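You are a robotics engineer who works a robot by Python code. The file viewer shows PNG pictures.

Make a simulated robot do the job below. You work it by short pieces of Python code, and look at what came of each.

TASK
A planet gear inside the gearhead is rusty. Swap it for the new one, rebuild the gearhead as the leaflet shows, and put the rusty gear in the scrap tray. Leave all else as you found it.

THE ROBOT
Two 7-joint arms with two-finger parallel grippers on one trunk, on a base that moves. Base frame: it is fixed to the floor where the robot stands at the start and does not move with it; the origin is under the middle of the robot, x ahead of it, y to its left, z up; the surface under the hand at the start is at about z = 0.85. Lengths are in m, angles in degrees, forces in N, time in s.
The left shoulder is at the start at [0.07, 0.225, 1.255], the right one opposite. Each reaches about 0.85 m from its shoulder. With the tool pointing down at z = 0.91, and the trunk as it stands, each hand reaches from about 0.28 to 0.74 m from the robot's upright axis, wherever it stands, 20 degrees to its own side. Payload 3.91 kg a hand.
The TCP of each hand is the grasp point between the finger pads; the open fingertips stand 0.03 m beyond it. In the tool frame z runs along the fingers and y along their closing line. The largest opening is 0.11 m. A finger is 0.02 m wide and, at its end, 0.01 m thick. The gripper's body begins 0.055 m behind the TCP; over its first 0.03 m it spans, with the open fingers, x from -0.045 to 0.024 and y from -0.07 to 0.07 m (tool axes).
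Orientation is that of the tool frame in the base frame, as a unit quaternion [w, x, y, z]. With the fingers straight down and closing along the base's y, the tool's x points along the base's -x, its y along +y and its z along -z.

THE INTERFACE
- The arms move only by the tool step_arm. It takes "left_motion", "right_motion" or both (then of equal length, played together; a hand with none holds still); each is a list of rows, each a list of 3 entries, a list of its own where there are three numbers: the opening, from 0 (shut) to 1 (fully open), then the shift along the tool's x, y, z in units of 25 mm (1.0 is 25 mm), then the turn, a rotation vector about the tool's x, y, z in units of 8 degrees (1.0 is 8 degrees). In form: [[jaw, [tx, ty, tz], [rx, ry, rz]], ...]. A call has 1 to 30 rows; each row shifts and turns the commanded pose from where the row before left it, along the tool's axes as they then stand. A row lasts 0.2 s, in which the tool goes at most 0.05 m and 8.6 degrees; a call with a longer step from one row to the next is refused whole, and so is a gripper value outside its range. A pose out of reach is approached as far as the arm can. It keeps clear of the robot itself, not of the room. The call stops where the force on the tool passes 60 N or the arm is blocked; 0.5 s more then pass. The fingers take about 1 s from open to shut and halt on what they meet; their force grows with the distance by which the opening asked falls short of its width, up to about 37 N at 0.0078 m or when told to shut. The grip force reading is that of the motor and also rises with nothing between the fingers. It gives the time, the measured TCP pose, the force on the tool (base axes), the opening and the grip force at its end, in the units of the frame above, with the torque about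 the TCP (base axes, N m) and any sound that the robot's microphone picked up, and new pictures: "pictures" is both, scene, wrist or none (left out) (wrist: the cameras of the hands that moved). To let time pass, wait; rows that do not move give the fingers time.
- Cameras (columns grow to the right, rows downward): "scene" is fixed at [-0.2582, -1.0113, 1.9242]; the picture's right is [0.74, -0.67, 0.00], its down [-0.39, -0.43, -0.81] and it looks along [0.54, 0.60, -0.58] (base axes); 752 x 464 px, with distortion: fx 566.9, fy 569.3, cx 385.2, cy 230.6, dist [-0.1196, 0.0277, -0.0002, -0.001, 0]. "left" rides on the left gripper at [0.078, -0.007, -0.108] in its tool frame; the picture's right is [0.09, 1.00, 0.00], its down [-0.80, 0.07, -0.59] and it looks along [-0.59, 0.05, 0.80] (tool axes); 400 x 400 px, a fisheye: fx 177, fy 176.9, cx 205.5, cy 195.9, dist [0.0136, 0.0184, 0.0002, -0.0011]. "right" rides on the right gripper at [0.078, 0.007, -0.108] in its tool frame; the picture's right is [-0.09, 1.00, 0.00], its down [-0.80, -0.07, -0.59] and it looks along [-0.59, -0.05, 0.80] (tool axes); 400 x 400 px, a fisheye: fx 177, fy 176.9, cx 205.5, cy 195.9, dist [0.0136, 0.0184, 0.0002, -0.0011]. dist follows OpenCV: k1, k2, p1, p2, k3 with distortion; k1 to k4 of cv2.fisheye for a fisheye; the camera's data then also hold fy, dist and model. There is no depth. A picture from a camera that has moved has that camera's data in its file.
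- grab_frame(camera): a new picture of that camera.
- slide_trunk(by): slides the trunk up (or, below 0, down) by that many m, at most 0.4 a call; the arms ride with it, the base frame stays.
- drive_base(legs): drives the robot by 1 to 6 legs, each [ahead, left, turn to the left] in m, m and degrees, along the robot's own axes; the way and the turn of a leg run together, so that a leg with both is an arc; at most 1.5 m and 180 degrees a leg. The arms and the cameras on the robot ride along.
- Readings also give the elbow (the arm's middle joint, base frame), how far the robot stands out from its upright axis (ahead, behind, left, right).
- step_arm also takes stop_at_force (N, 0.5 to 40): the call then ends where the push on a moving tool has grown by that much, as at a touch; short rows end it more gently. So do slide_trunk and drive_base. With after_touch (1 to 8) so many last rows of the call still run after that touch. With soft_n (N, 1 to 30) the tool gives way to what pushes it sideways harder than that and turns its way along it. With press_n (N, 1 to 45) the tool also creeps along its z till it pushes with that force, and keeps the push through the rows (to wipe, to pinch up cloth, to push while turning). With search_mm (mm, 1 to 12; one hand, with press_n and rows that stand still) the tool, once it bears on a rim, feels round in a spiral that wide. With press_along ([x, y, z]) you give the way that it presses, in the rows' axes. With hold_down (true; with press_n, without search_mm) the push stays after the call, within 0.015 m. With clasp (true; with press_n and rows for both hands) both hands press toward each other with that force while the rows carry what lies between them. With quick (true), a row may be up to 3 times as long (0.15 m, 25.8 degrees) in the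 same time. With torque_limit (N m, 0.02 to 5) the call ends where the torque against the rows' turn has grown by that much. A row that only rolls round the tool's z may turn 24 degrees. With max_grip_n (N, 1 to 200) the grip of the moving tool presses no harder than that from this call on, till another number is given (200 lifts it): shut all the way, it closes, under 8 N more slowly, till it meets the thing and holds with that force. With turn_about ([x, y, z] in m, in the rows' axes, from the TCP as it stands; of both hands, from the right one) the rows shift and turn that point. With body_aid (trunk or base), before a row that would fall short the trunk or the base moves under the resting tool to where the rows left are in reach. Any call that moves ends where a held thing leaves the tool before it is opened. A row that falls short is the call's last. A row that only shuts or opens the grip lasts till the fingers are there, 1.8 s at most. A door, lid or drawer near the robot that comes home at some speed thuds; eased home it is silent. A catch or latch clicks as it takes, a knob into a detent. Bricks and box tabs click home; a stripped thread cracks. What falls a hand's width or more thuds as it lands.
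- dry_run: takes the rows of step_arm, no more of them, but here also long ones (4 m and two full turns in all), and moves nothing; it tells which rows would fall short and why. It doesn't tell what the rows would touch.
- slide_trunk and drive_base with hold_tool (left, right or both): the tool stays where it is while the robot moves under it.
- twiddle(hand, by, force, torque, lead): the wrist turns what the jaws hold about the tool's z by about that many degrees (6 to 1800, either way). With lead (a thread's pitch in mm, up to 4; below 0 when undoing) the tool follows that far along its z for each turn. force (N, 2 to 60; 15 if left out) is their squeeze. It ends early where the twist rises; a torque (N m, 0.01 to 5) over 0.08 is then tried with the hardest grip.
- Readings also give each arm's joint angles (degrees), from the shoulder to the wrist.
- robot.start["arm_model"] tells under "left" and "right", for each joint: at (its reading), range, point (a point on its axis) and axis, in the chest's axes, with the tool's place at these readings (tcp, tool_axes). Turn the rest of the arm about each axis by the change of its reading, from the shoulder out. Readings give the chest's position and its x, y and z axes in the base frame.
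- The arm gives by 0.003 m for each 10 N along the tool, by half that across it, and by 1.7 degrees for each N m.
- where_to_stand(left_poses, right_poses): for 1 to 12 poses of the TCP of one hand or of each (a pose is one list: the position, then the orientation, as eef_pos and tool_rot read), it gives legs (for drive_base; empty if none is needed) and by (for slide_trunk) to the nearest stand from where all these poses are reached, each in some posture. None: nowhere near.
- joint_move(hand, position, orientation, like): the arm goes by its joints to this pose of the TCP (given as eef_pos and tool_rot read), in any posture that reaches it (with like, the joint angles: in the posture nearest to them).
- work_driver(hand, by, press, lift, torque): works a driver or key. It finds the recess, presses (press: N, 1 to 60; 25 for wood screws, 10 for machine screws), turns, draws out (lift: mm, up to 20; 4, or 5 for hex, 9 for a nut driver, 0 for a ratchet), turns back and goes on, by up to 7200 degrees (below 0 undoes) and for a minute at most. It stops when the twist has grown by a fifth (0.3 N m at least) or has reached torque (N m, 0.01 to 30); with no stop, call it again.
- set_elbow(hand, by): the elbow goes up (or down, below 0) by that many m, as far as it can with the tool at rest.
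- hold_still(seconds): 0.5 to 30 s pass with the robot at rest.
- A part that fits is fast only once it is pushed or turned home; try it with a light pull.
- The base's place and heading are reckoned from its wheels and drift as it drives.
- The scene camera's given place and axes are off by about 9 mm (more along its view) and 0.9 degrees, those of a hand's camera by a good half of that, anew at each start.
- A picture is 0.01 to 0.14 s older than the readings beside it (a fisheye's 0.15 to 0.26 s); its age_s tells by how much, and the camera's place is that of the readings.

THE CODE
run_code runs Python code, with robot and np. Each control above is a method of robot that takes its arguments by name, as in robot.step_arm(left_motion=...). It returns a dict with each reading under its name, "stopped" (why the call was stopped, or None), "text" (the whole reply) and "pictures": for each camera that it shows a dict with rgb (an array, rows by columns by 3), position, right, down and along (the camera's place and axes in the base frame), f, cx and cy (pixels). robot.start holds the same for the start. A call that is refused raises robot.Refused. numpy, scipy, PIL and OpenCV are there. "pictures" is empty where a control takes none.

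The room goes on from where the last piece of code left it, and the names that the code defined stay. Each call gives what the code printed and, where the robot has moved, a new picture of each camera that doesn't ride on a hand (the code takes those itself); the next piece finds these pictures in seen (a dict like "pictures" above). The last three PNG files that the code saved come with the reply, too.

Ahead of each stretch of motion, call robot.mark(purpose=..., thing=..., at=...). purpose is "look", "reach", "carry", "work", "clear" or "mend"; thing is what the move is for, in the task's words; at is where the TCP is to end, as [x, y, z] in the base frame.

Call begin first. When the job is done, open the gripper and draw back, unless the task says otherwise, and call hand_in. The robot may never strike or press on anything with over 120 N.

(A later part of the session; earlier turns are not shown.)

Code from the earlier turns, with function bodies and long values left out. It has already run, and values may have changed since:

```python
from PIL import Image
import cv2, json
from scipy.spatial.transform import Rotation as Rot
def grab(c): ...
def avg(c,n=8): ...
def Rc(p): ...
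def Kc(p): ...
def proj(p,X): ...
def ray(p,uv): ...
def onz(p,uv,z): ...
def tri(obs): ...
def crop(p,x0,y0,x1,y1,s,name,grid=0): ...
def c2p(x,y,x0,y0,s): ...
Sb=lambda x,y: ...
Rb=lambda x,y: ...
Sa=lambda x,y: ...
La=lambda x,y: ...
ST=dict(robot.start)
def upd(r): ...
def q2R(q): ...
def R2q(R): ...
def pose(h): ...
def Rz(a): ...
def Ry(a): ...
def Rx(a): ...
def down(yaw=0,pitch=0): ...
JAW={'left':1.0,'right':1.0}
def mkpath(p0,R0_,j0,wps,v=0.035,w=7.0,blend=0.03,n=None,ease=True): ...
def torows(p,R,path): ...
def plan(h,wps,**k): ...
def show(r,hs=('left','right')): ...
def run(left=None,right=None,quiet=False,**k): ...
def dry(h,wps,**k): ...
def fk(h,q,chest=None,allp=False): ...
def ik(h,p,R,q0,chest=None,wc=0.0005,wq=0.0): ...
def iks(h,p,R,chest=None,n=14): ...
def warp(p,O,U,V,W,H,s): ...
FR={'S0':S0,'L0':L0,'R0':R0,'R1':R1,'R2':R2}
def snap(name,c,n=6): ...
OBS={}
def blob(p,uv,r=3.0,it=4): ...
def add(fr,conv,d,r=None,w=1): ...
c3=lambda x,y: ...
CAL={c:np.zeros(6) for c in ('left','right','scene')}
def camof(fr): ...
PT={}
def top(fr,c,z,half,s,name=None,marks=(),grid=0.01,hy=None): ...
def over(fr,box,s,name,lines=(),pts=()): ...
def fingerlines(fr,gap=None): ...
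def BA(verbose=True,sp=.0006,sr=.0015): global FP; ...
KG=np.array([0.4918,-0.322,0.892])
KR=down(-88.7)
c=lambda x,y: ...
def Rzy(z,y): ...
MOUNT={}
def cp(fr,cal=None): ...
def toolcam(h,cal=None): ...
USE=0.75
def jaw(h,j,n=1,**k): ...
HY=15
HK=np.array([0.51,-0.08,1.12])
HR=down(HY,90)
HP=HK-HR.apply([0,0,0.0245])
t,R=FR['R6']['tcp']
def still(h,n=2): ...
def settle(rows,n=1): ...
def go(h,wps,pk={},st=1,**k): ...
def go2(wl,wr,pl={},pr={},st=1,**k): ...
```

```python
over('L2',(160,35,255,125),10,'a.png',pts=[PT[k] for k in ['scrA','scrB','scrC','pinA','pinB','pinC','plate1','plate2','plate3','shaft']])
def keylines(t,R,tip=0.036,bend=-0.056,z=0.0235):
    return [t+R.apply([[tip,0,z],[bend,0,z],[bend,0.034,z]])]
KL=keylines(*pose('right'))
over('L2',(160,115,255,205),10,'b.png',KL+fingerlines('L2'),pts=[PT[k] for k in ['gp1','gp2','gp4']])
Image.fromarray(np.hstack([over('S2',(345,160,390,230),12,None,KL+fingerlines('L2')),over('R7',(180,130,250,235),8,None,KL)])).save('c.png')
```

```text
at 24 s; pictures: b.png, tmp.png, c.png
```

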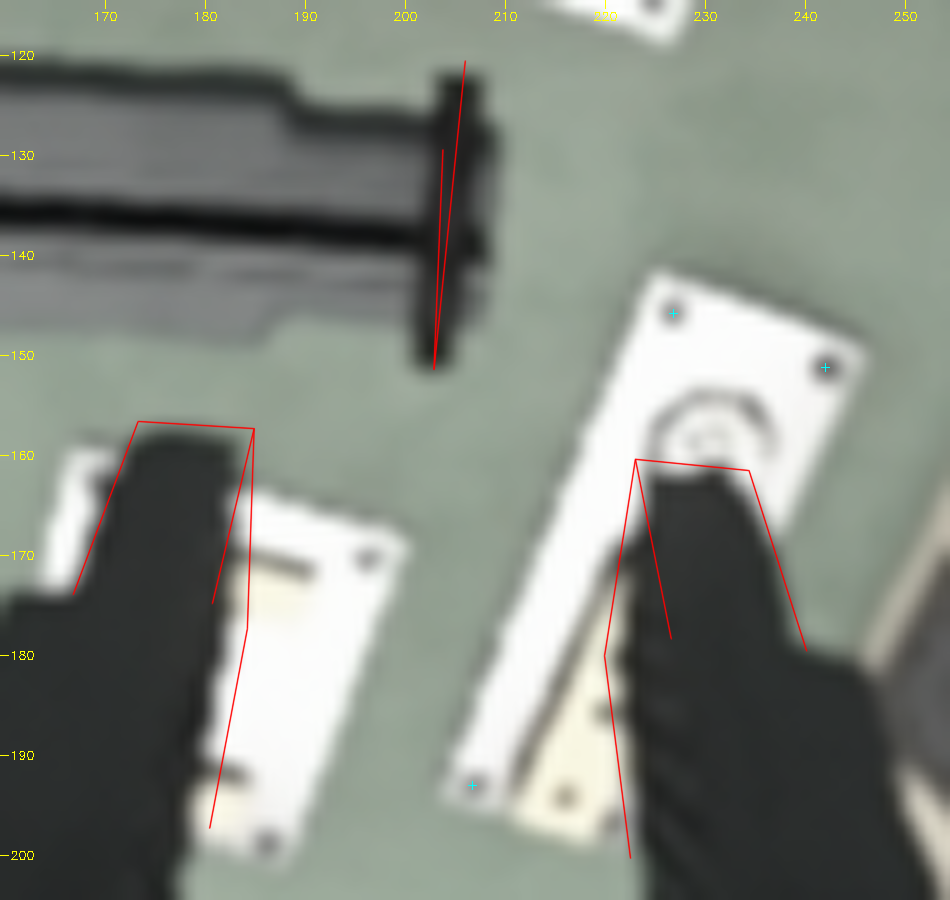

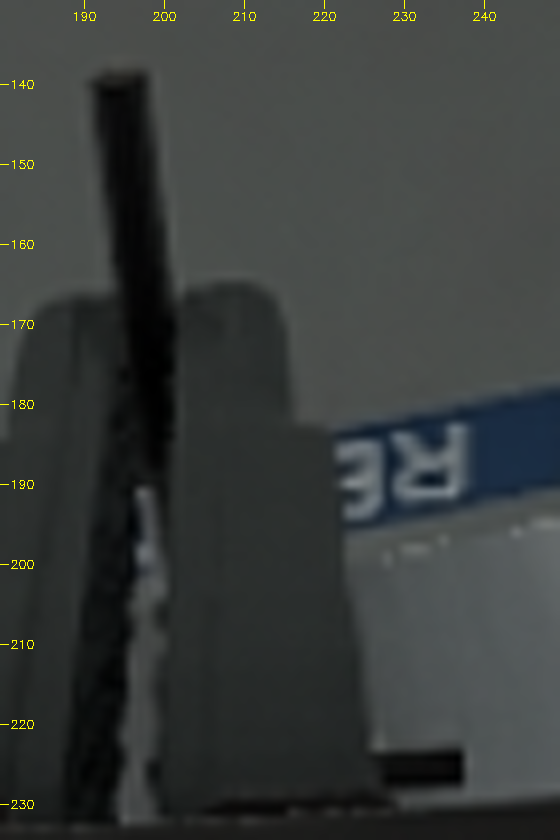

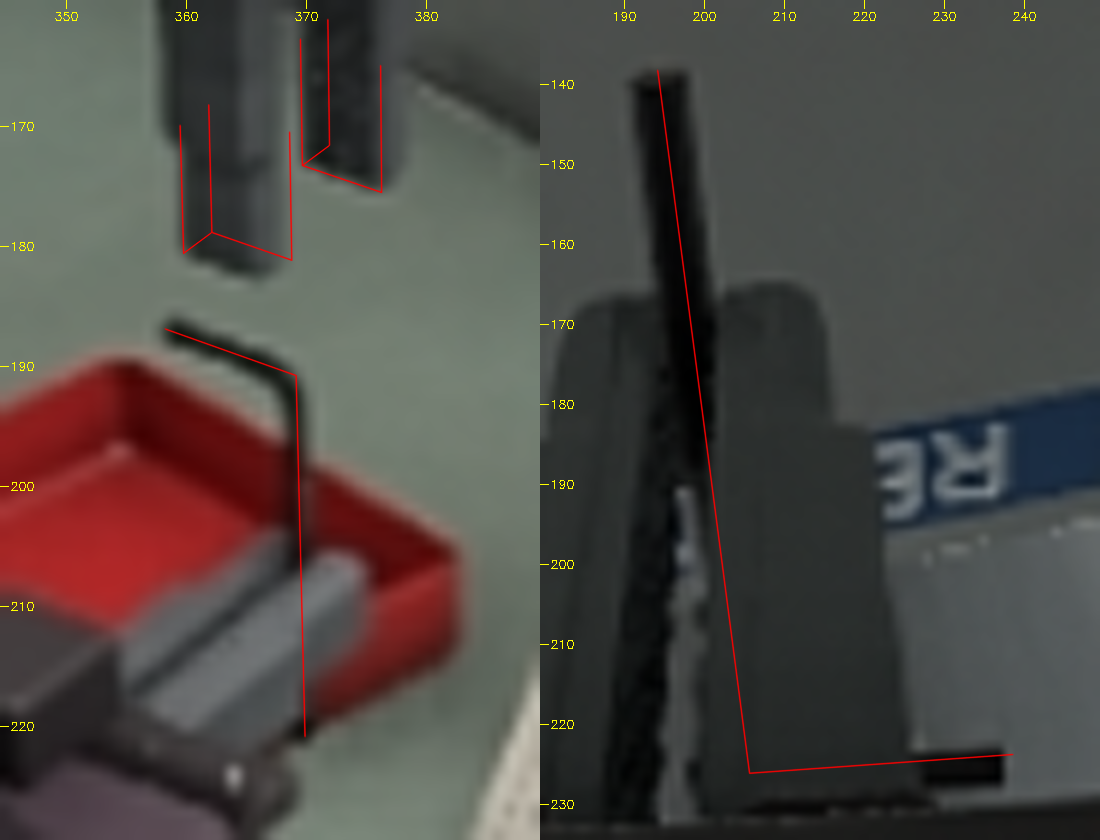

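```python
t,R=pose('right');M=R.as_matrix()
RL=Rot.from_matrix(np.stack([M[:,1],M[:,2],M[:,0]],1));PL=t+R.apply([-0.054,0.0005,0.0233]);print(PL,RL.as_matrix().round(3))
HAND=(t.copy(),R,PL.copy(),RL)
robot.mark(purpose='reach',thing='hex key',at=PL.tolist())
r=go('left',[(PL+[0,0,0.03],RL,0.2),(PL,RL,0.16)],pk=dict(v=0.02),st=2)
snap('L3','left');snap('S3','scene')
print(pose('left')[1].inv().apply(KL[0]-pose('left')[0]).round(4))
Image.fromarray(np.hstack([over('S3',(345,160,390,230),12,None,KL+fingerlines('L3')),over('L3',(170,115,240,220),8,None,KL+fingerlines('L3'))])).save('c.png')
```

```text
[ 0.50936721 -0.0807943   1.17396986] [[-0.254  0.967  0.003]
 [ 0.967  0.254  0.002]
 [ 0.001  0.003 -1.   ]]
t 26.5 stopped: None
  left [ 0.5061 -0.0798  1.1741] z [ 0.006  0.001 -1.   ] y [0.968 0.253 0.006] gap 0.018 grip 0.1 F [-0.3, 0.0, -0.5] T [0.0, -0.02, 0.0] J [115.2, -10.6, -124.6, 73.0, -58.2, 34.2, 100.4]
   > left_mean force: [0.06, -0.02, -0.22]
   > right_mean force: [-0.12, -0.13, -0.17]
   > left joints allow a turn about the tool's z of: [80.0, -80.0]
[[-0.0021  0.0029  0.0901]
 [-0.0023  0.0031 -0.0019]
 [ 0.0317  0.0031 -0.0019]]
at 27 s; pictures: scene, tmp.png, c.png
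```

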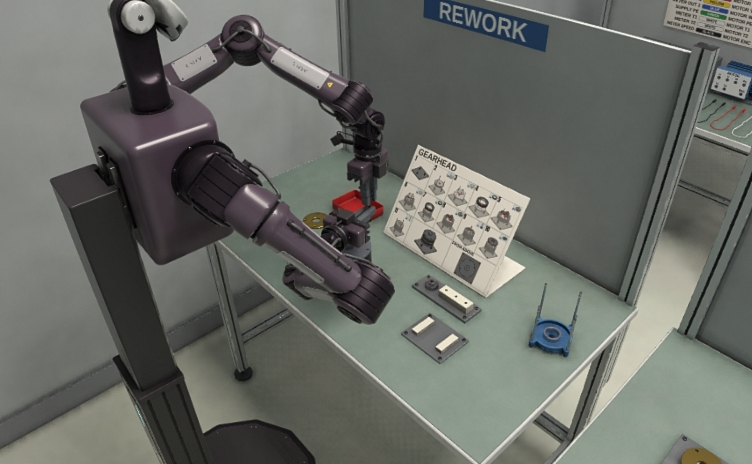

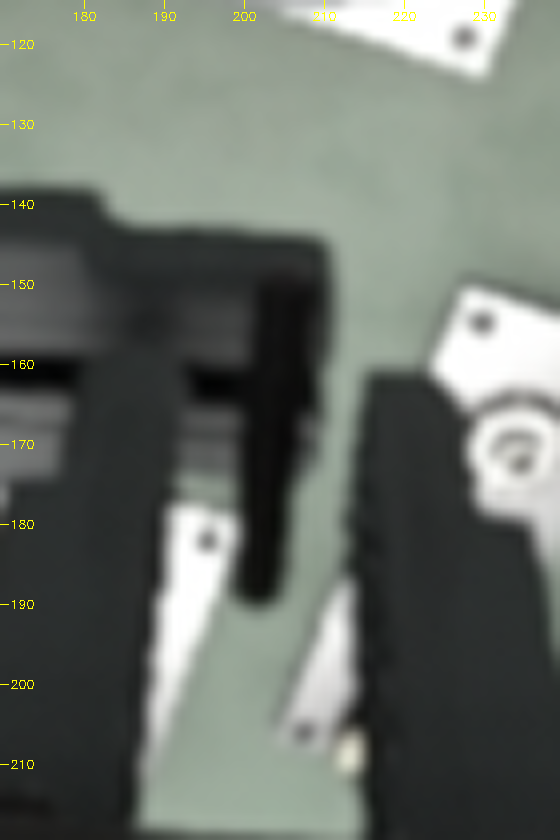

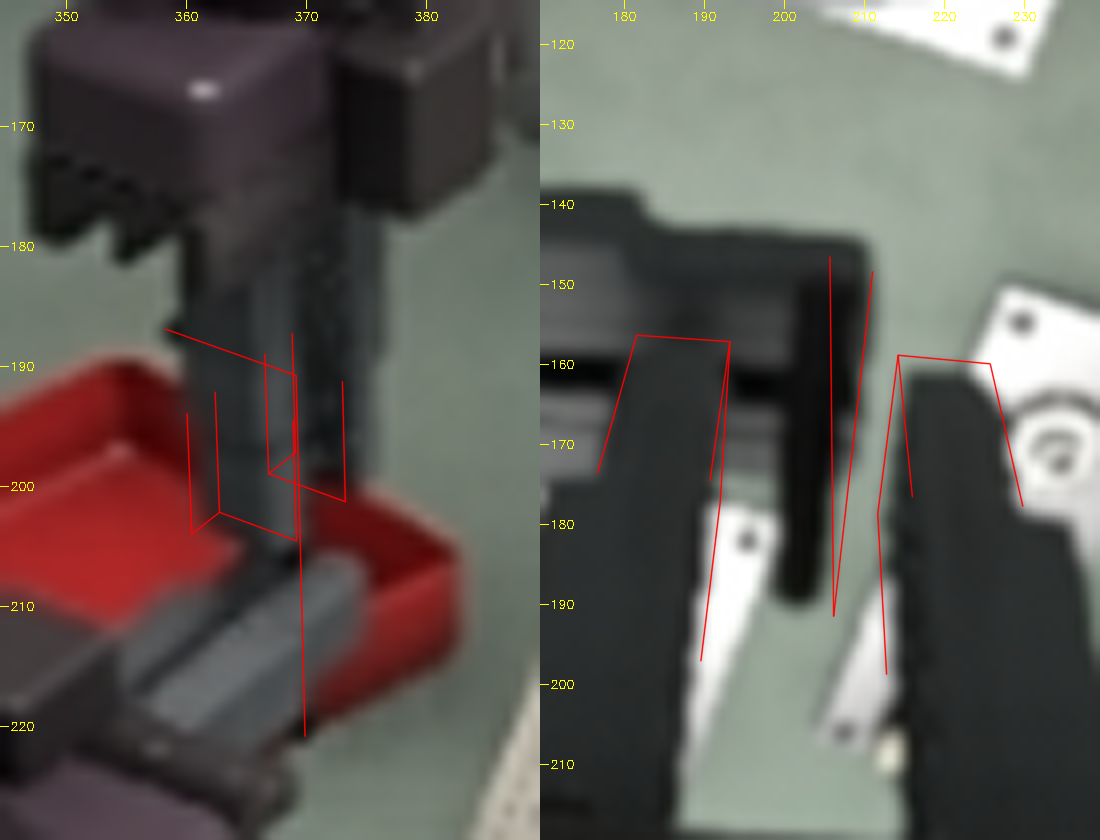

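```python
print(r['text'])
for fr in ['R7','L2','L3']:
    p=FR[fr];t,R=p['tcp']
    print(fr,t,(R.inv().apply(p['position']-t)*1000).round(1),p['position'])
print(grab('right')['position'])
for h in ('left','right'): print(fk(h,ST[h+'_joint angles'])[0])
```

```text
time: 26.5
left_eef_pos: [0.5061, -0.0798, 1.1741]
left_tool_rot: [0.002, 0.611, 0.791, 0.002]
left_ft_force: [-0.3, 0.0, -0.5]
left_mean force: [0.06, -0.02, -0.22]
left_wrist_torque: [0.0, -0.02, 0.0]
left_finger_gap: 0.018
left_gripper_force: 0.1
left_joint angles: [115.2, -10.6, -124.6, 73.0, -58.2, 34.2, 100.4]
left_elbow: [0.3394, 0.1558, 1.5387]
right_eef_pos: [0.4871, -0.0869, 1.1201]
right_tool_rot: [0.703, -0.09, 0.7, 0.091]
right_ft_force: [0.3, 0.5, -1.1]
right_mean force: [-0.12, -0.13, -0.17]
right_wrist_torque: [-0.01, 0.01, -0.01]
right_finger_gap: 0.0046
right_gripper_force: 37.4
right_joint angles: [38.2, 42.6, -104.2, 109.2, 72.7, -22.0, 34.0]
right_elbow: [0.2104, -0.4166, 1.2366]
left joints allow a turn about the tool's z of: [80.0, -80.0]
trunk travel left (down, up): [-0.92, 0.02]
robot x, y, heading: [0.0027, -0.0001, -0.2]
stands out: [0.567, 0.265, 0.287, 0.486]
chest position: [0.006, -0.0021, 1.4255]
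chest axes: [[1.0, 0.0, -0.004], [0.0, 1.0, 0.0014], [0.004, -0.0014, 1.0]]
R7 [ 0.4871 -0.0871  1.1199] [  75.6    4.6 -107.9] [ 0.3818 -0.1099  1.044 ]
L2 [ 0.5106 -0.082   1.2453] [  79.3   -7.8 -107.8] [ 0.4826 -0.0082  1.3537]
L3 [ 0.5061 -0.0798  1.1741] [  77.7   -6.2 -109.7] [ 0.4799 -0.0063  1.2837]
[ 0.3818 -0.1096  1.0441]
[ 0.50327524 -0.08004361  1.17652314]
[ 0.48342847 -0.08630578  1.12299527]
at 27 s; pictures: none, as the robot has not moved
```

```python
r=jaw('left',0);show(r,['right'])
snap('L4','left')
if 0.002<ST['left_finger_gap']<0.0065:
    t,R=pose('right')
    robot.mark(purpose='clear',thing='hex key',at=(t+R.apply([0,0,-0.05])).tolist())
    r=jaw('right',0.25);show(r,['left'])
snap('L5','left');snap('R8','right')
Image.fromarray(np.hstack([over('L4',(170,115,240,220),8,None),over('L5',(170,115,240,220),8,None)])).save('c.png')
```

```text
t 27.5 stopped: None
  left [ 0.5061 -0.0797  1.1745] z [ 0.006  0.001 -1.   ] y [0.968 0.251 0.006] gap 0.0044 grip 36.7 F [-0.8, -0.5, 0.6] T [0.0, 0.0, 0.01] J [115.3, -10.7, -124.7, 72.9, -58.3, 34.3, 100.4]
   > left_mean force: [-0.07, 0.0, -0.06]
   > right_mean force: [-0.06, 0.05, -0.21]
   > left joints allow a turn about the tool's z of: [80.0, -80.0]
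t 27.5 stopped: None
  right [ 0.487  -0.0869  1.1201] z [0.967 0.254 0.004] y [-0.254  0.967  0.001] gap 0.0046 grip 37.0 F [-0.3, 0.1, 0.2] T [0.01, -0.06, 0.01] J [38.2, 42.6, -104.2, 109.2, 72.7, -22.0, 34.0]
   > left_mean force: [-0.07, 0.0, -0.06]
   > right_mean force: [-0.06, 0.05, -0.21]
   > left joints allow a turn about the tool's z of: [80.0, -80.0]
t 28.3 stopped: None
  right [ 0.4868 -0.0868  1.1203] z [0.968 0.251 0.002] y [-0.251  0.968  0.001] gap 0.0273 grip 0.1 F [0.1, 0.6, 0.1] T [-0.01, 0.02, 0.03] J [38.1, 42.7, -104.1, 109.2, 72.7, -22.1, 34.0]
   > left_mean force: [0.08, 0.22, 0.19]
   > right_mean force: [-0.17, -0.22, -0.3]
   > right joints allow a turn about the tool's z of: [140.0, -210.0]
t 28.3 stopped: None
  left [ 0.506  -0.0798  1.1743] z [ 0.006  0.001 -1.   ] y [0.968 0.251 0.006] gap 0.0044 grip 37.7 F [0.3, -0.1, -0.2] T [0.02, 0.02, 0.04] J [115.3, -10.7, -124.6, 72.9, -58.3, 34.3, 100.4]
   > left_mean force: [0.08, 0.22, 0.19]
   > right_mean force: [-0.17, -0.22, -0.3]
   > right joints allow a turn about the tool's z of: [140.0, -210.0]
at 28 s; pictures: scene, tmp.png, c.png
```

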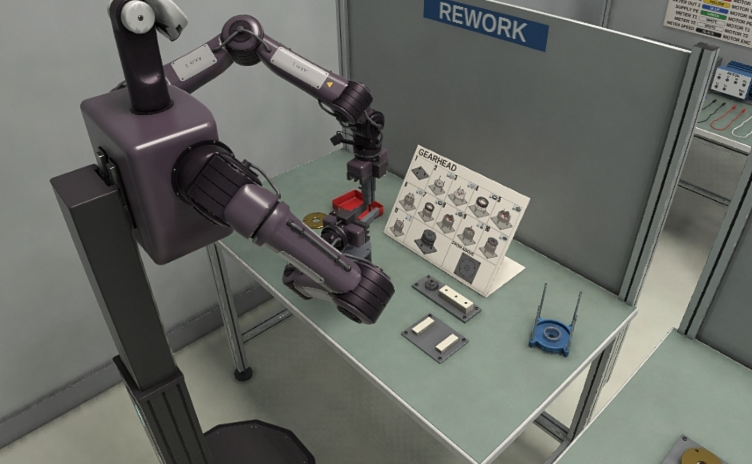

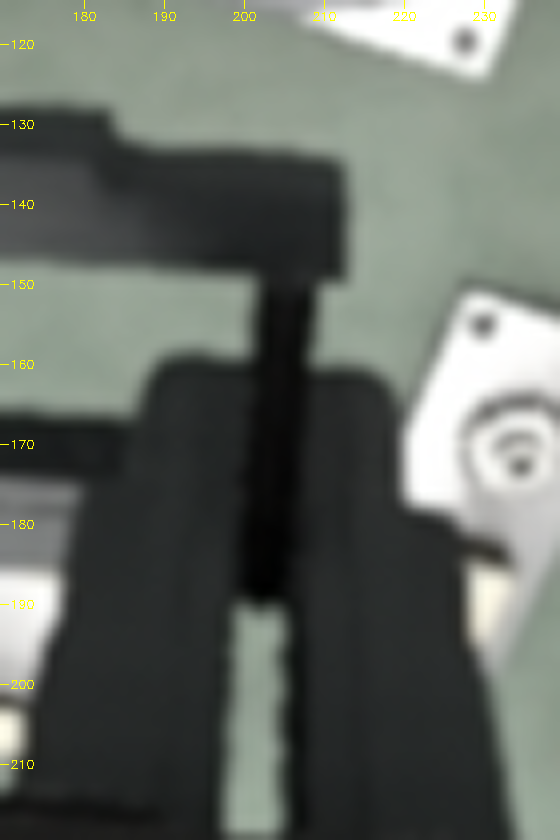

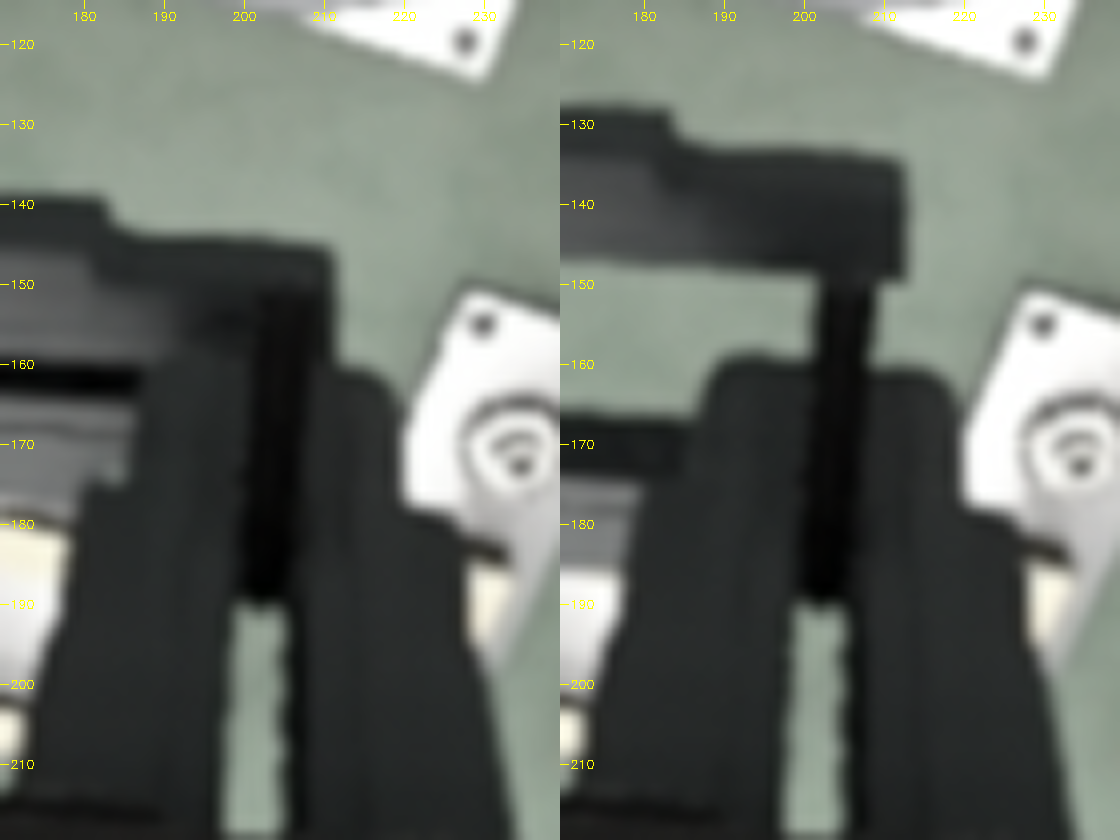

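```python
KT=np.array([-0.002,0,0.090])
t,R=pose('right');WAIT=np.array([0.53,-0.235,1.07])
wr=[(t+R.apply([0,-0.005,-0.045]),R,0.25),(WAIT,down(0),0.25)]
dry('right',wr)
robot.mark(purpose='clear',thing='hex key',at=WAIT.tolist())
r=go('right',wr,st=2)
snap('R9','right');snap('L6','left')
crop(FR['R9'],130,50,400,240,5,'a.png',10)
over('L6',(160,30,280,175),8,'b.png',pts=[PT[k] for k in ['scrA','scrB','scrC','pinA','pinB','pinC','plate1','plate2','plate3','shaft']]+[pose('left')[0]+pose('left')[1].apply(KT)])
```

```text
right 16 every row is in reach
t 32.1 stopped: None
  right [ 0.5308 -0.2345  1.071 ] z [ 0.002  0.004 -1.   ] y [-0.006  1.     0.004] gap 0.0273 grip 0.0 F [-0.7, 0.9, -0.1] T [-0.02, -0.02, -0.04] J [76.1, 41.7, -85.1, 81.5, -83.7, -9.8, 128.5]
   > left_mean force: [0.32, -0.03, -0.05]
   > right_mean force: [-0.23, -0.09, -0.04]
   > right joints allow a turn about the tool's z of: [40.0, -320.0]
at 32 s; pictures: scene, a.png, b.png
```

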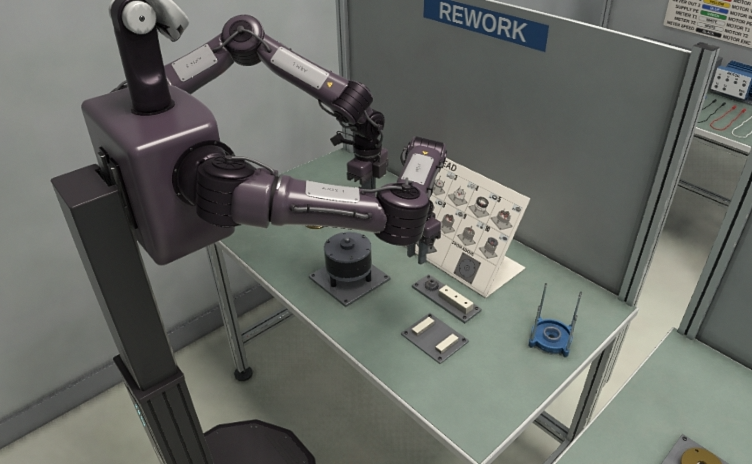

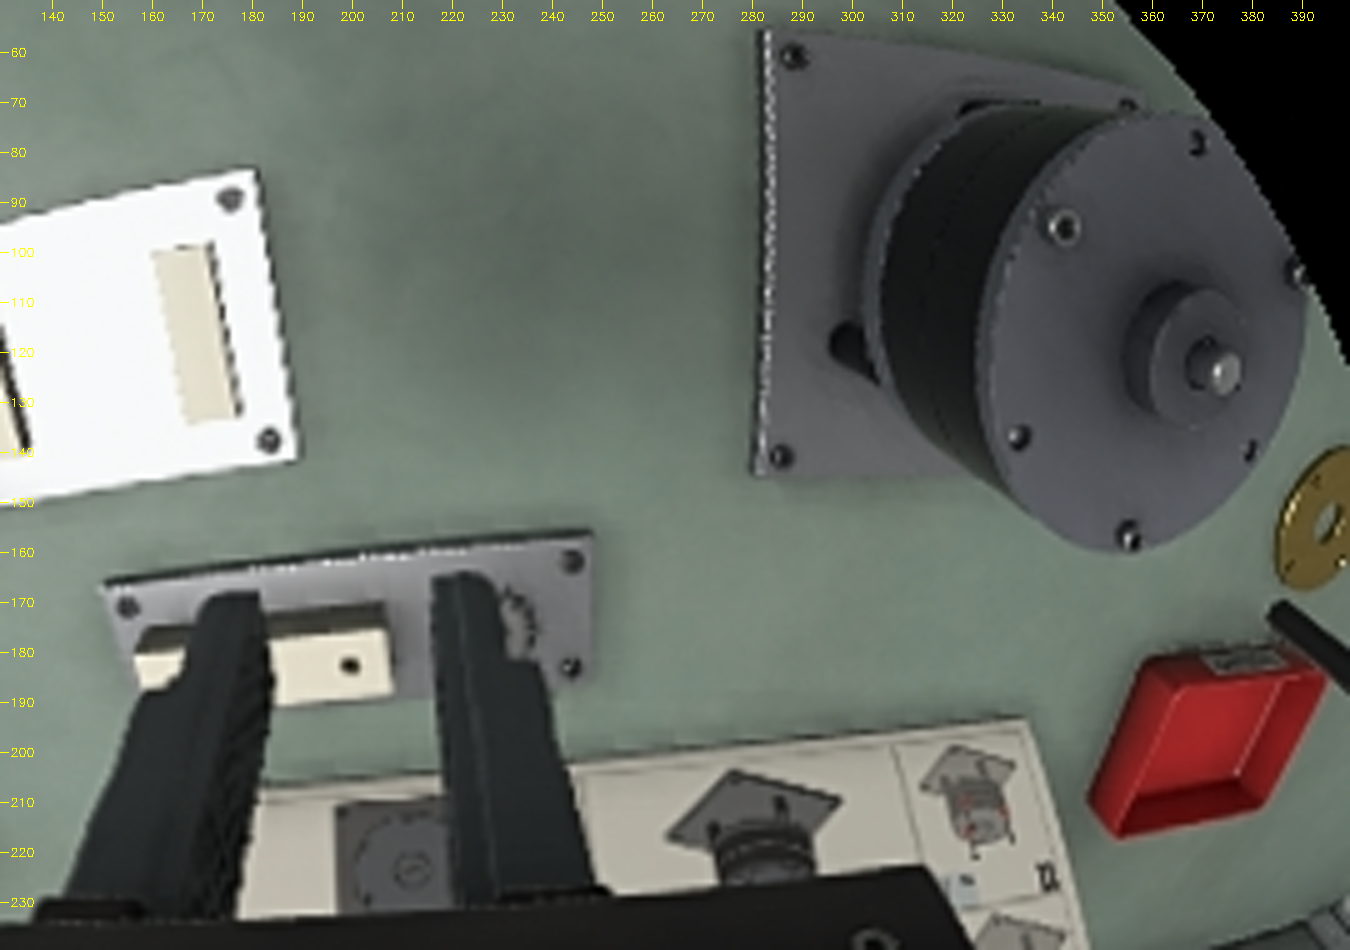

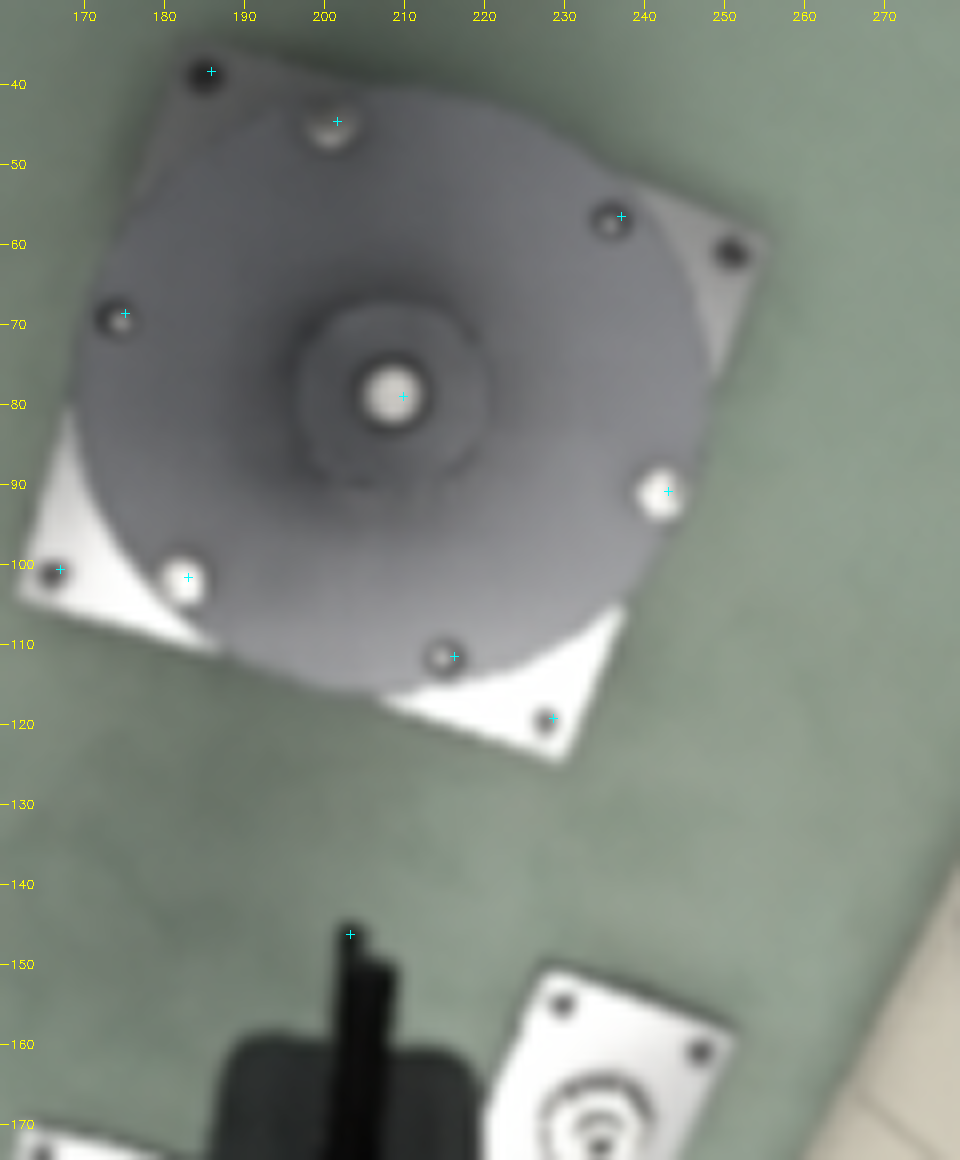

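```python
c=lambda x,y:c2p(x,y,130,50,5)
add('R9',c,dict(kp1=(230,198),kp2=(268,440),gp1=(573,561),gp2=(570,667),gp4=(128,607),h1=(350,665),plate1=(795,55),plate3=(782,456)),3.0)
add('R9',c,dict(scrA=(1065,227),scrC=(1131,540),shaft=(1222,371),pinA=(1197,143),pinB=(1249,450),pinC=(1018,436)),w=.6)
c=lambda x,y:c2p(x,y,160,30,8)
add('L6',c,dict(plate2=(205,76),plate4=(731,252),plate1=(51,573),plate3=(545,721),gp1=(562,1005),gp2=(700,1052)),2.8)
add('L6',c,dict(scrA=(183,581),scrB=(329,126),scrC=(660,494),shaft=(393,393),pinA=(117,318),pinB=(611,220),pinC=(444,657)),w=.7)
BA(sp=.001,sr=.002)
for nm in ('scrA','scrC','scrB'):
  for yaw in (-75,-110):
    R=down(yaw);p=PT[nm]+[0,0,0.007]-R.apply(KT)
    for d in (-90,90):
        print(nm,yaw,d,end=' ');dry('left',[(p,R,0),(p,down(yaw+d),0)])
```

```text
FP [0.0093 0.0013 0.0298]
left [ 1.1  5.   4.  -3.3  3.1 -5. ] +- [0.5 0.6 0.9 2.7 2.4 2. ]
right [ 7.3 -4.   6.   1.4 -6.9 -0.4] +- [0.4 0.5 0.9 2.2 2.2 1.5]
scene [ 2.8  3.  -9.   0.5 -9.1 -1.5] +- [4.  4.6 3.9 3.5 3.2 2.9]
b1 [ 0.4752 -0.2821  0.868 ] [0.8 1.  3.4]
b2 [ 0.5373 -0.2799  0.8704] [0.9 0.9 3.2]
b3 [ 0.5388 -0.2997  0.8682] [0.9 1.1 2.8]
b4 [ 0.4767 -0.3673  0.8658] [0.8 2.1 2.8]
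b5 [ 0.5465 -0.3838  0.846 ] [11.3 35.5 38.9]
gp1 [ 0.6088 -0.1602  0.8606] [0.7 0.5 1.5]
gp2 [ 0.6588 -0.1589  0.8607] [0.9 0.5 1.6]
gp4 [ 0.6133 -0.3406  0.8606] [0.7 0.8 1.4]
h1 [ 0.6363 -0.2502  0.8829] [0.7 0.6 1.3]
h2 [ 0.6372 -0.2852  0.883 ] [0.7 0.7 1.3]
h3 [ 0.6383 -0.3205  0.8826] [0.7 0.7 1.3]
kend [ 0.5276 -0.3782  0.8685] [0.9 1.2 1.7]
kp1 [ 0.4613 -0.2745  0.856 ] [0.5 0.6 1.3]
kp2 [ 0.5514 -0.2721  0.8567] [0.6 0.6 1.4]
kp3 [ 0.5546 -0.3924  0.8563] [0.6 0.9 1.3]
kp4 [ 0.4642 -0.3945  0.8564] [0.6 0.9 1.3]
ktip [ 0.4918 -0.2862  0.8699] [0.5 0.7 1.7]
lf1 [ 0.7655 -0.152   0.9331] [11.   3.2 10.2]
lf2 [ 0.7587 -0.0707  0.9386] [10.2  2.4  9.6]
lf3 [0.7534 0.0079 0.9405] [10.1  7.6  9.8]
pinA [ 0.4306 -0.0053  0.9711] [0.6 0.7 1.3]
pinB [0.5169 0.0478 0.9714] [0.7 0.7 1.3]
pinC [ 0.5194 -0.0536  0.9705] [0.6 0.6 1.3]
plate1 [ 0.4161 -0.0803  0.8615] [0.6 0.6 1.4]
plate2 [0.4126 0.0695 0.8611] [0.7 0.8 1.6]
plate3 [ 0.5666 -0.0761  0.8608] [0.7 0.6 1.5]
plate4 [0.5621 0.0738 0.8633] [1.  0.8 2.3]
scrA [ 0.4611 -0.0546  0.9752] [0.6 0.6 1.3]
scrB [0.4583 0.0451 0.9756] [0.7 0.7 1.4]
scrC [ 0.5476 -0.0026  0.9754] [0.7 0.7 1.3]
shaft [ 0.4889 -0.004   0.9936] [0.6 0.7 1.2]
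L0 rms 0.16 [-0.   0.5 -0.1 -1.  -0.6 -0.2] []
L6 rms 0.17 [1.  0.2 0.1 0.3 1.4 0.6] []
R0 rms 0.22 [ 0.4  0.1  0.  -0.2  0.  -1.1] [('scrA', [0.7, 0.8])]
R1 rms 0.12 [ 0.3 -0.2  0.2 -0.1  0.3  0.3] []
R2 rms 0.1 [ 0.4  0.5 -0.9  0.2 -0.4 -0.1] []
R3 rms 0.15 [-0.9  0.1  0.2 -0.  -0.7 -0.7] []
R4 rms 0.09 [ 0.1 -0.7  0.8 -0.1 -0.7  0.5] []
R5 rms 0.06 [-0.4  1.4 -2.3 -0.8 -0.3  0.8] []
R6 rms 0.11 [-0.6 -0.5  1.   0.9 -0.3 -0.8] []
R9 rms 0.15 [-0.3 -0.3  1.1 -0.3 -0.  -0.8] []
S0 rms 0.14 [ 0.1  0.1 -0.1  0.  -0.2 -0. ] []
left finger rms 0.3
right finger rms 0.31
scrA -75 -90 left 18 every row is in reach
scrA -75 90 left 18 left hand would fall short: row 18 (row 18: joint 5, 7 at its end (1 is at the shoulder); short by 0.002 m and 3.0 degrees; another posture of the arm reaches the last pose; with body_aid the robot looks for a place from which the rows are in reach)
scrA -110 -90 left 19 every row is in reach
scrA -110 90 left 19 every row is in reach
scrC -75 -90 left 18 every row is in reach
scrC -75 90 left 18 every row is in reach
scrC -110 -90 left 19 every row is in reach
scrC -110 90 left 19 every row is in reach
scrB -75 -90 left 19 every row is in reach
scrB -75 90 left 19 every row is in reach
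scrB -110 -90 left 19 every row is in reach
scrB -110 90 left 19 every row is in reach
at 32 s; pictures: scene
```

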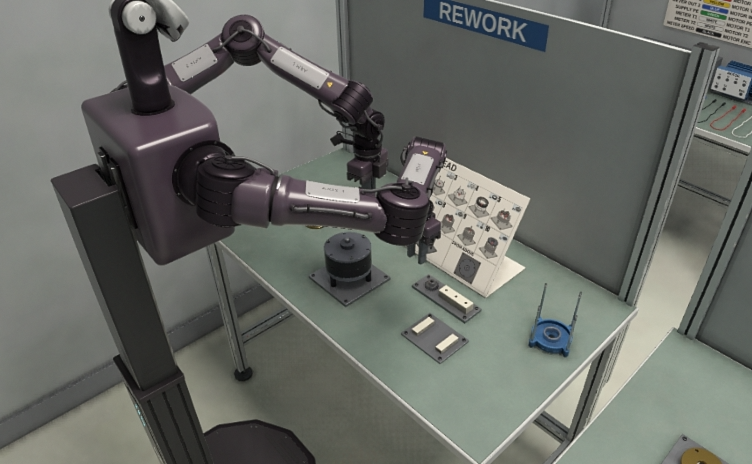

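```python
def over_screw(nm,yaw=-110,h=0.008,off=(0,0)):
    R=down(yaw);return PT[nm]+[off[0],off[1],h]-R.apply(KT),R
p,R=over_screw('scrA')
robot.mark(purpose='reach',thing='cover screw',at=p.tolist())
r=go('left',[(p+[0,0,0.025],R,0),(p,R,0)],pk=dict(v=0.025),st=2)
def tipview(n,nm,s=12,name='a.png'):
    snap('L%d'%n,'left');snap('R%d'%n,'right');t,R=pose('left');tip=t+R.apply(KT);ims=[]
    for fr in ('L%d'%n,'R%d'%n):
        u=proj(cp(fr),PT[nm]).round().astype(int);x0=min(u[0]-22,356);box=(x0,u[1]-22,x0+44,u[1]+22)
        ims.append(over(fr,box,s,None,[[tip,t+R.apply([KT[0],KT[1],0.06])]],[PT[nm]]));print(fr,box,'screw',proj(cp(fr),PT[nm]).round(1),'tip',proj(cp(fr),tip).round(1))
    Image.fromarray(np.hstack(ims)).save(name);print('tip-screw',(tip-PT[nm]).round(4))
_over=over
def over(fr,box,s,name,lines=(),pts=()):
    p=cp(fr);x0,y0,x1,y1=box
    im=cv2.resize(p['rgb'][y0:y1,x0:x1],None,fx=s,fy=s,interpolation=cv2.INTER_CUBIC)
    g=10 if s<14 else 5
    for x in range((x0//g+1)*g,x1,g):
        X=int((x-x0+.5)*s); cv2.line(im,(X,0),(X,8),(255,255,0),1); cv2.putText(im,str(x),(X-12,20),0,.4,(255,255,0),1)
    for y in range((y0//g+1)*g,y1,g):
        Y=int((y-y0+.5)*s); cv2.line(im,(0,Y),(8,Y),(255,255,0),1); cv2.putText(im,str(y),(10,Y+4),0,.4,(255,255,0),1)
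    T=lambda X:np.round(((proj(p,X)-np.array(box[:2])+.5)*s-.5)*16).astype(np.int32)
    for L in lines: cv2.polylines(im,[T(np.array(L))],False,(255,0,0),1,cv2.LINE_AA,4)
    for X in pts: cv2.drawMarker(im,tuple((T(np.array(X))//16).tolist()),(0,255,255),cv2.MARKER_CROSS,9,1)
    if name: Image.fromarray(im).save(name)
    return im
tipview(10,'scrA',14)
```

```text
t 34.2 stopped: None
  left [ 0.4633 -0.0522  1.0723] z [ 0.006 -0.001 -1.   ] y [ 0.941 -0.339  0.006] gap 0.0044 grip 36.4 F [-0.3, -0.8, 0.6] T [0.0, 0.04, 0.02] J [105.1, -6.0, -127.2, 83.4, -52.7, 18.6, 70.9]
   > left_mean force: [0.23, -0.09, 0.13]
   > right_mean force: [-0.14, 0.23, -0.35]
   > left joints allow a turn about the tool's z of: [260.0, -120.0]
L10 (np.int64(180), np.int64(123), np.int64(224), np.int64(167)) screw [202.1 145.2] tip [203.7 146.5]
R10 (np.int64(319), np.int64(73), np.int64(363), np.int64(117)) screw [341.4  95.1] tip [345.   97.6]
tip-screw [0.0021 0.0004 0.0071]
at 34 s; pictures: scene, a.png
```

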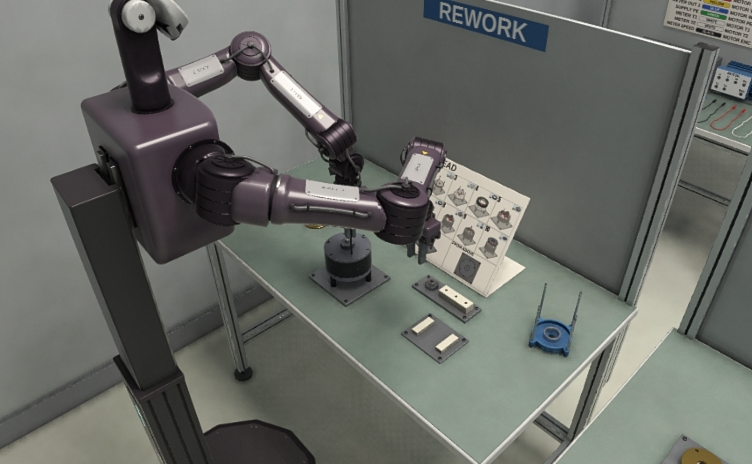

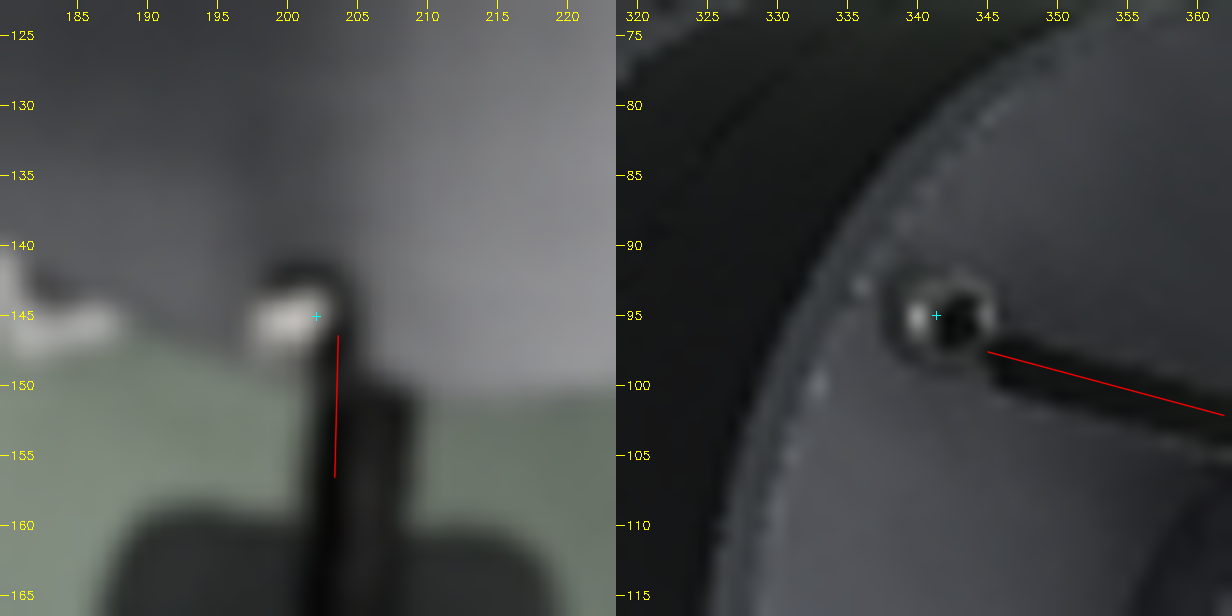

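```python
a=tri([(cp('L10'),(201.0,146.0)),(cp('R10'),(342.6,95.4))]);b=tri([(cp('L10'),(203.6,146.3)),(cp('R10'),(346.5,98.6))])
print(a,b,(b[0]-a[0]).round(4))
```

```text
(array([ 0.46041498, -0.05454181,  0.97760373]), [array([ 0.58, -0.08]), array([ 0.14, -0.52])]) (array([ 0.46359915, -0.05327225,  0.98430485]), [array([ 0.25, -0.02]), array([ 0.06, -0.22])]) [0.0032 0.0013 0.0067]
at 34 s; pictures: none, as the robot has not moved
```

```python
def rel(h,d,j=None,n=1,st=2,rot=None,**k):
    t,R=pose(h);j=JAW[h] if j is None else j
    rows=[[j,(R.inv().apply(d)/0.025/n).tolist(),[0,0,0] if rot is None else (R.inv().apply(rot)/8/n).tolist()]]*n
    return run(**{h:settle(rows,st)},**k)
r=rel('left',[-0.0031,-0.0012,-0.001])
tipview(11,'scrA',14)
```

```text
t 34.9 stopped: None
  left [ 0.4599 -0.0543  1.0716] z [ 0.006 -0.001 -1.   ] y [ 0.941 -0.339  0.006] gap 0.0044 grip 37.3 F [0.1, -0.7, -0.3] T [-0.01, -0.04, -0.05] J [105.0, -6.2, -127.0, 83.7, -52.8, 18.3, 71.3]
   > left_mean force: [-0.13, -0.17, 0.15]
   > right_mean force: [0.29, -0.06, -0.13]
   > left joints allow a turn about the tool's z of: [260.0, -120.0]
L11 (np.int64(182), np.int64(121), np.int64(226), np.int64(165)) screw [204.2 143.3] tip [203.5 146.6]
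R11 (np.int64(319), np.int64(73), np.int64(363), np.int64(117)) screw [341.5  94.9] tip [343.8  94.4]
tip-screw [-0.0013 -0.0017  0.0064]
at 35 s; pictures: scene, a.png
```

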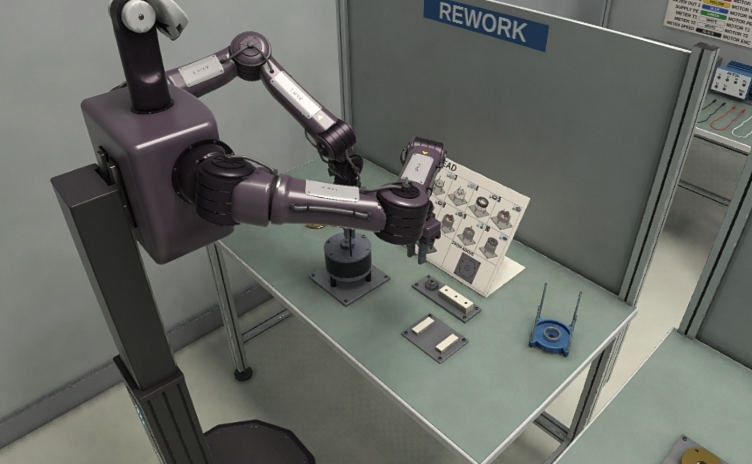

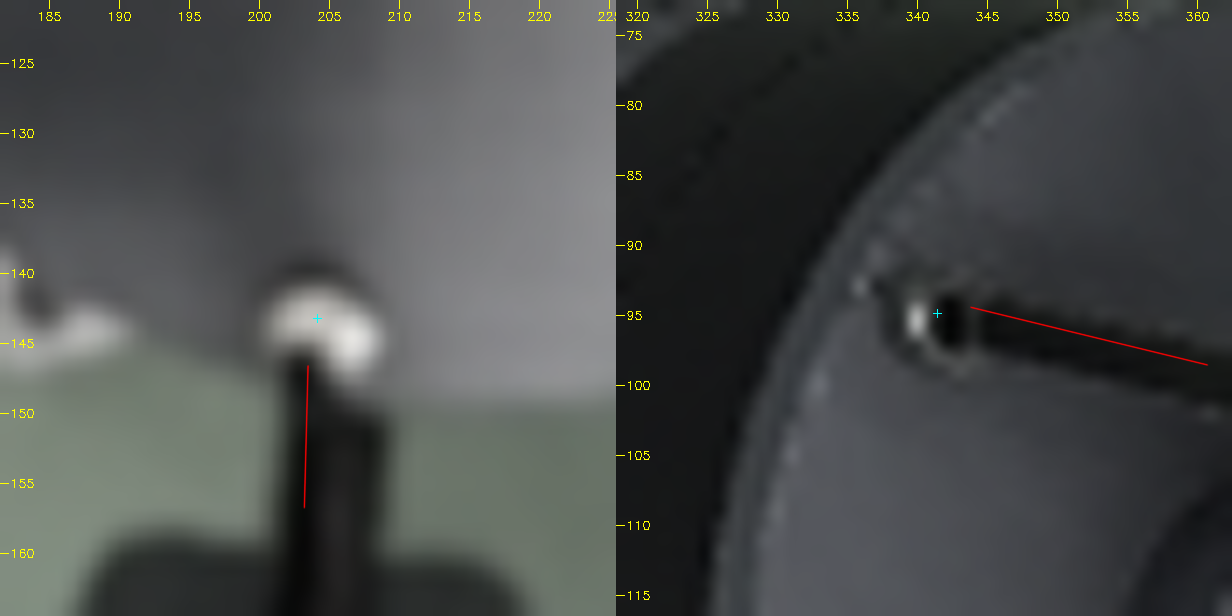

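```python
robot.mark(purpose='work',thing='cover screw',at=(pose('left')[0]-[0,0,0.008]).tolist())
r=upd(robot.work_driver(hand='left',by=-360,press=10,lift=5));show(r,['left']);print(r.keys())
tipview(12,'scrA',14)
```

```text
t 86.7 stopped: the bit has slid off the head
  left [ 0.4633 -0.0641  1.0566] z [ 0.036 -0.037 -0.999] y [-0.37  -0.929  0.022] gap 0.0044 grip 37.3 F [0.1, 0.8, 0.6] T [-0.03, 0.03, -0.01] J [103.1, -6.2, -126.7, 83.0, -51.2, 14.9, -20.4]
   > turned: -231.0
   > stopped: the bit has slid off the head
dict_keys(['stopped', 'text', 'time', 'left_eef_pos', 'left_tool_rot', 'left_ft_force', 'left_wrist_torque', 'left_finger_gap', 'left_gripper_force', 'left_joint angles', 'left_elbow', 'right_eef_pos', 'right_tool_rot', 'right_ft_force', 'right_wrist_torque', 'right_finger_gap', 'right_gripper_force', 'right_joint angles', 'right_elbow', 'trunk travel left (down, up)', 'robot x, y, heading', 'stands out', 'chest position', 'chest axes', 'turned', 'pictures'])
L12 (np.int64(172), np.int64(133), np.int64(216), np.int64(177)) screw [194.  154.5] tip [203.1 146.5]
R12 (np.int64(320), np.int64(73), np.int64(364), np.int64(117)) screw [342.4  95.4] tip [330.8  96. ]
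tip-screw [ 0.0036 -0.0121 -0.0085]
at 87 s; pictures: scene, a.png
```

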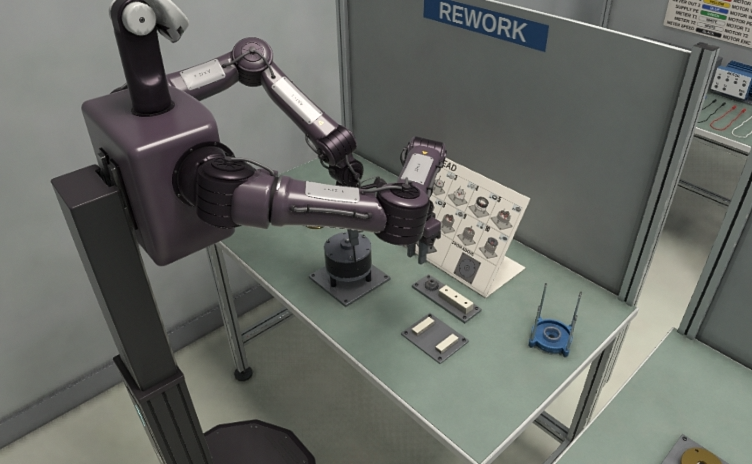

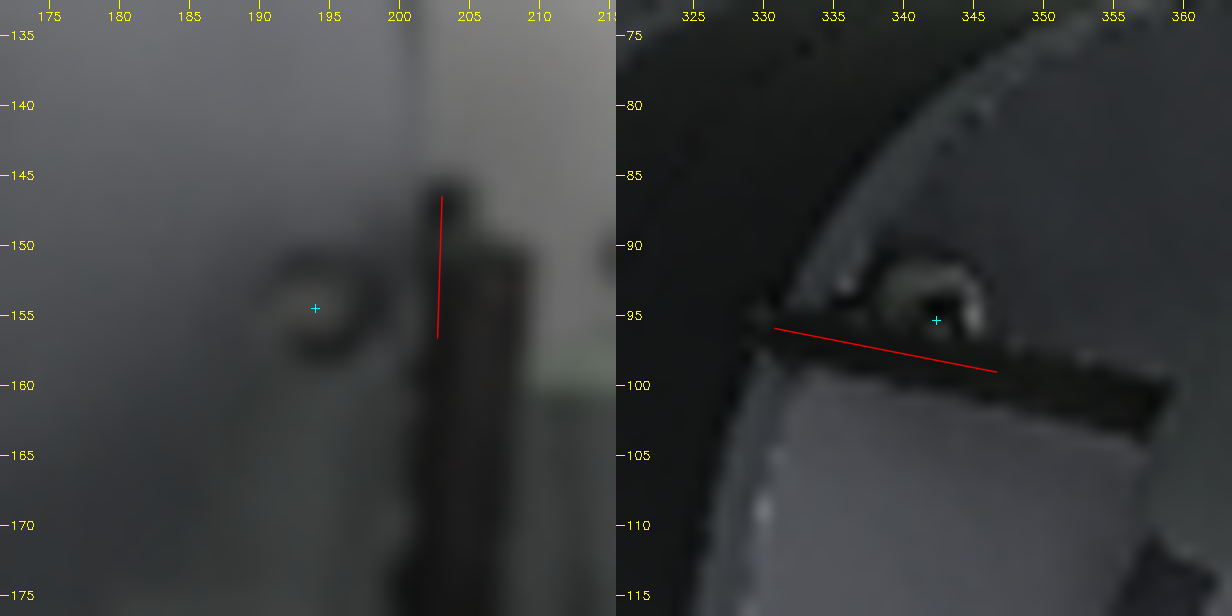

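```python
SC={'scrA':np.array([0.4604,-0.0545,0.977]),'scrB':PT['scrB']+[-0.0005,0,0.0015],'scrC':PT['scrC']+[-0.0005,0,0.0015]}
def over_screw(nm,yaw=-110,h=0.006,off=(0,0)):
    R=down(yaw);return SC[nm]+[off[0],off[1],h]-R.apply(KT),R
p,R=over_screw('scrA',-190,0.005)
t,R0_=pose('left')
robot.mark(purpose='mend',thing='cover screw',at=p.tolist())
r=go('left',[(t+R0_.apply([0,0,-0.02]),R0_,0),(p+[0,0,0.004],R,0),(p,R,0)],pk=dict(v=0.012,blend=0.004),st=2)
tipview(13,'scrA',14)
```

```text
t 88.2 stopped: None
  left [ 0.4634 -0.0546  1.0719] z [-0.002  0.002 -1.   ] y [-0.171 -0.985 -0.002] gap 0.0044 grip 36.9 F [0.4, 0.6, -0.1] T [0.0, 0.01, 0.0] J [103.3, -5.1, -123.9, 82.2, -56.8, 17.4, -11.4]
   > left_mean force: [-0.14, -0.35, 0.06]
   > right_mean force: [-0.03, -0.75, -0.09]
   > left joints allow a turn about the tool's z of: [120.0, -200.0]
L13 (np.int64(182), np.int64(123), np.int64(226), np.int64(167)) screw [203.9 144.7] tip [203.3 146.5]
R13 (np.int64(320), np.int64(73), np.int64(364), np.int64(117)) screw [342.3  95.5] tip [346.   96.5]
tip-screw [0.0002 0.0005 0.0067]
at 88 s; pictures: scene, a.png
```

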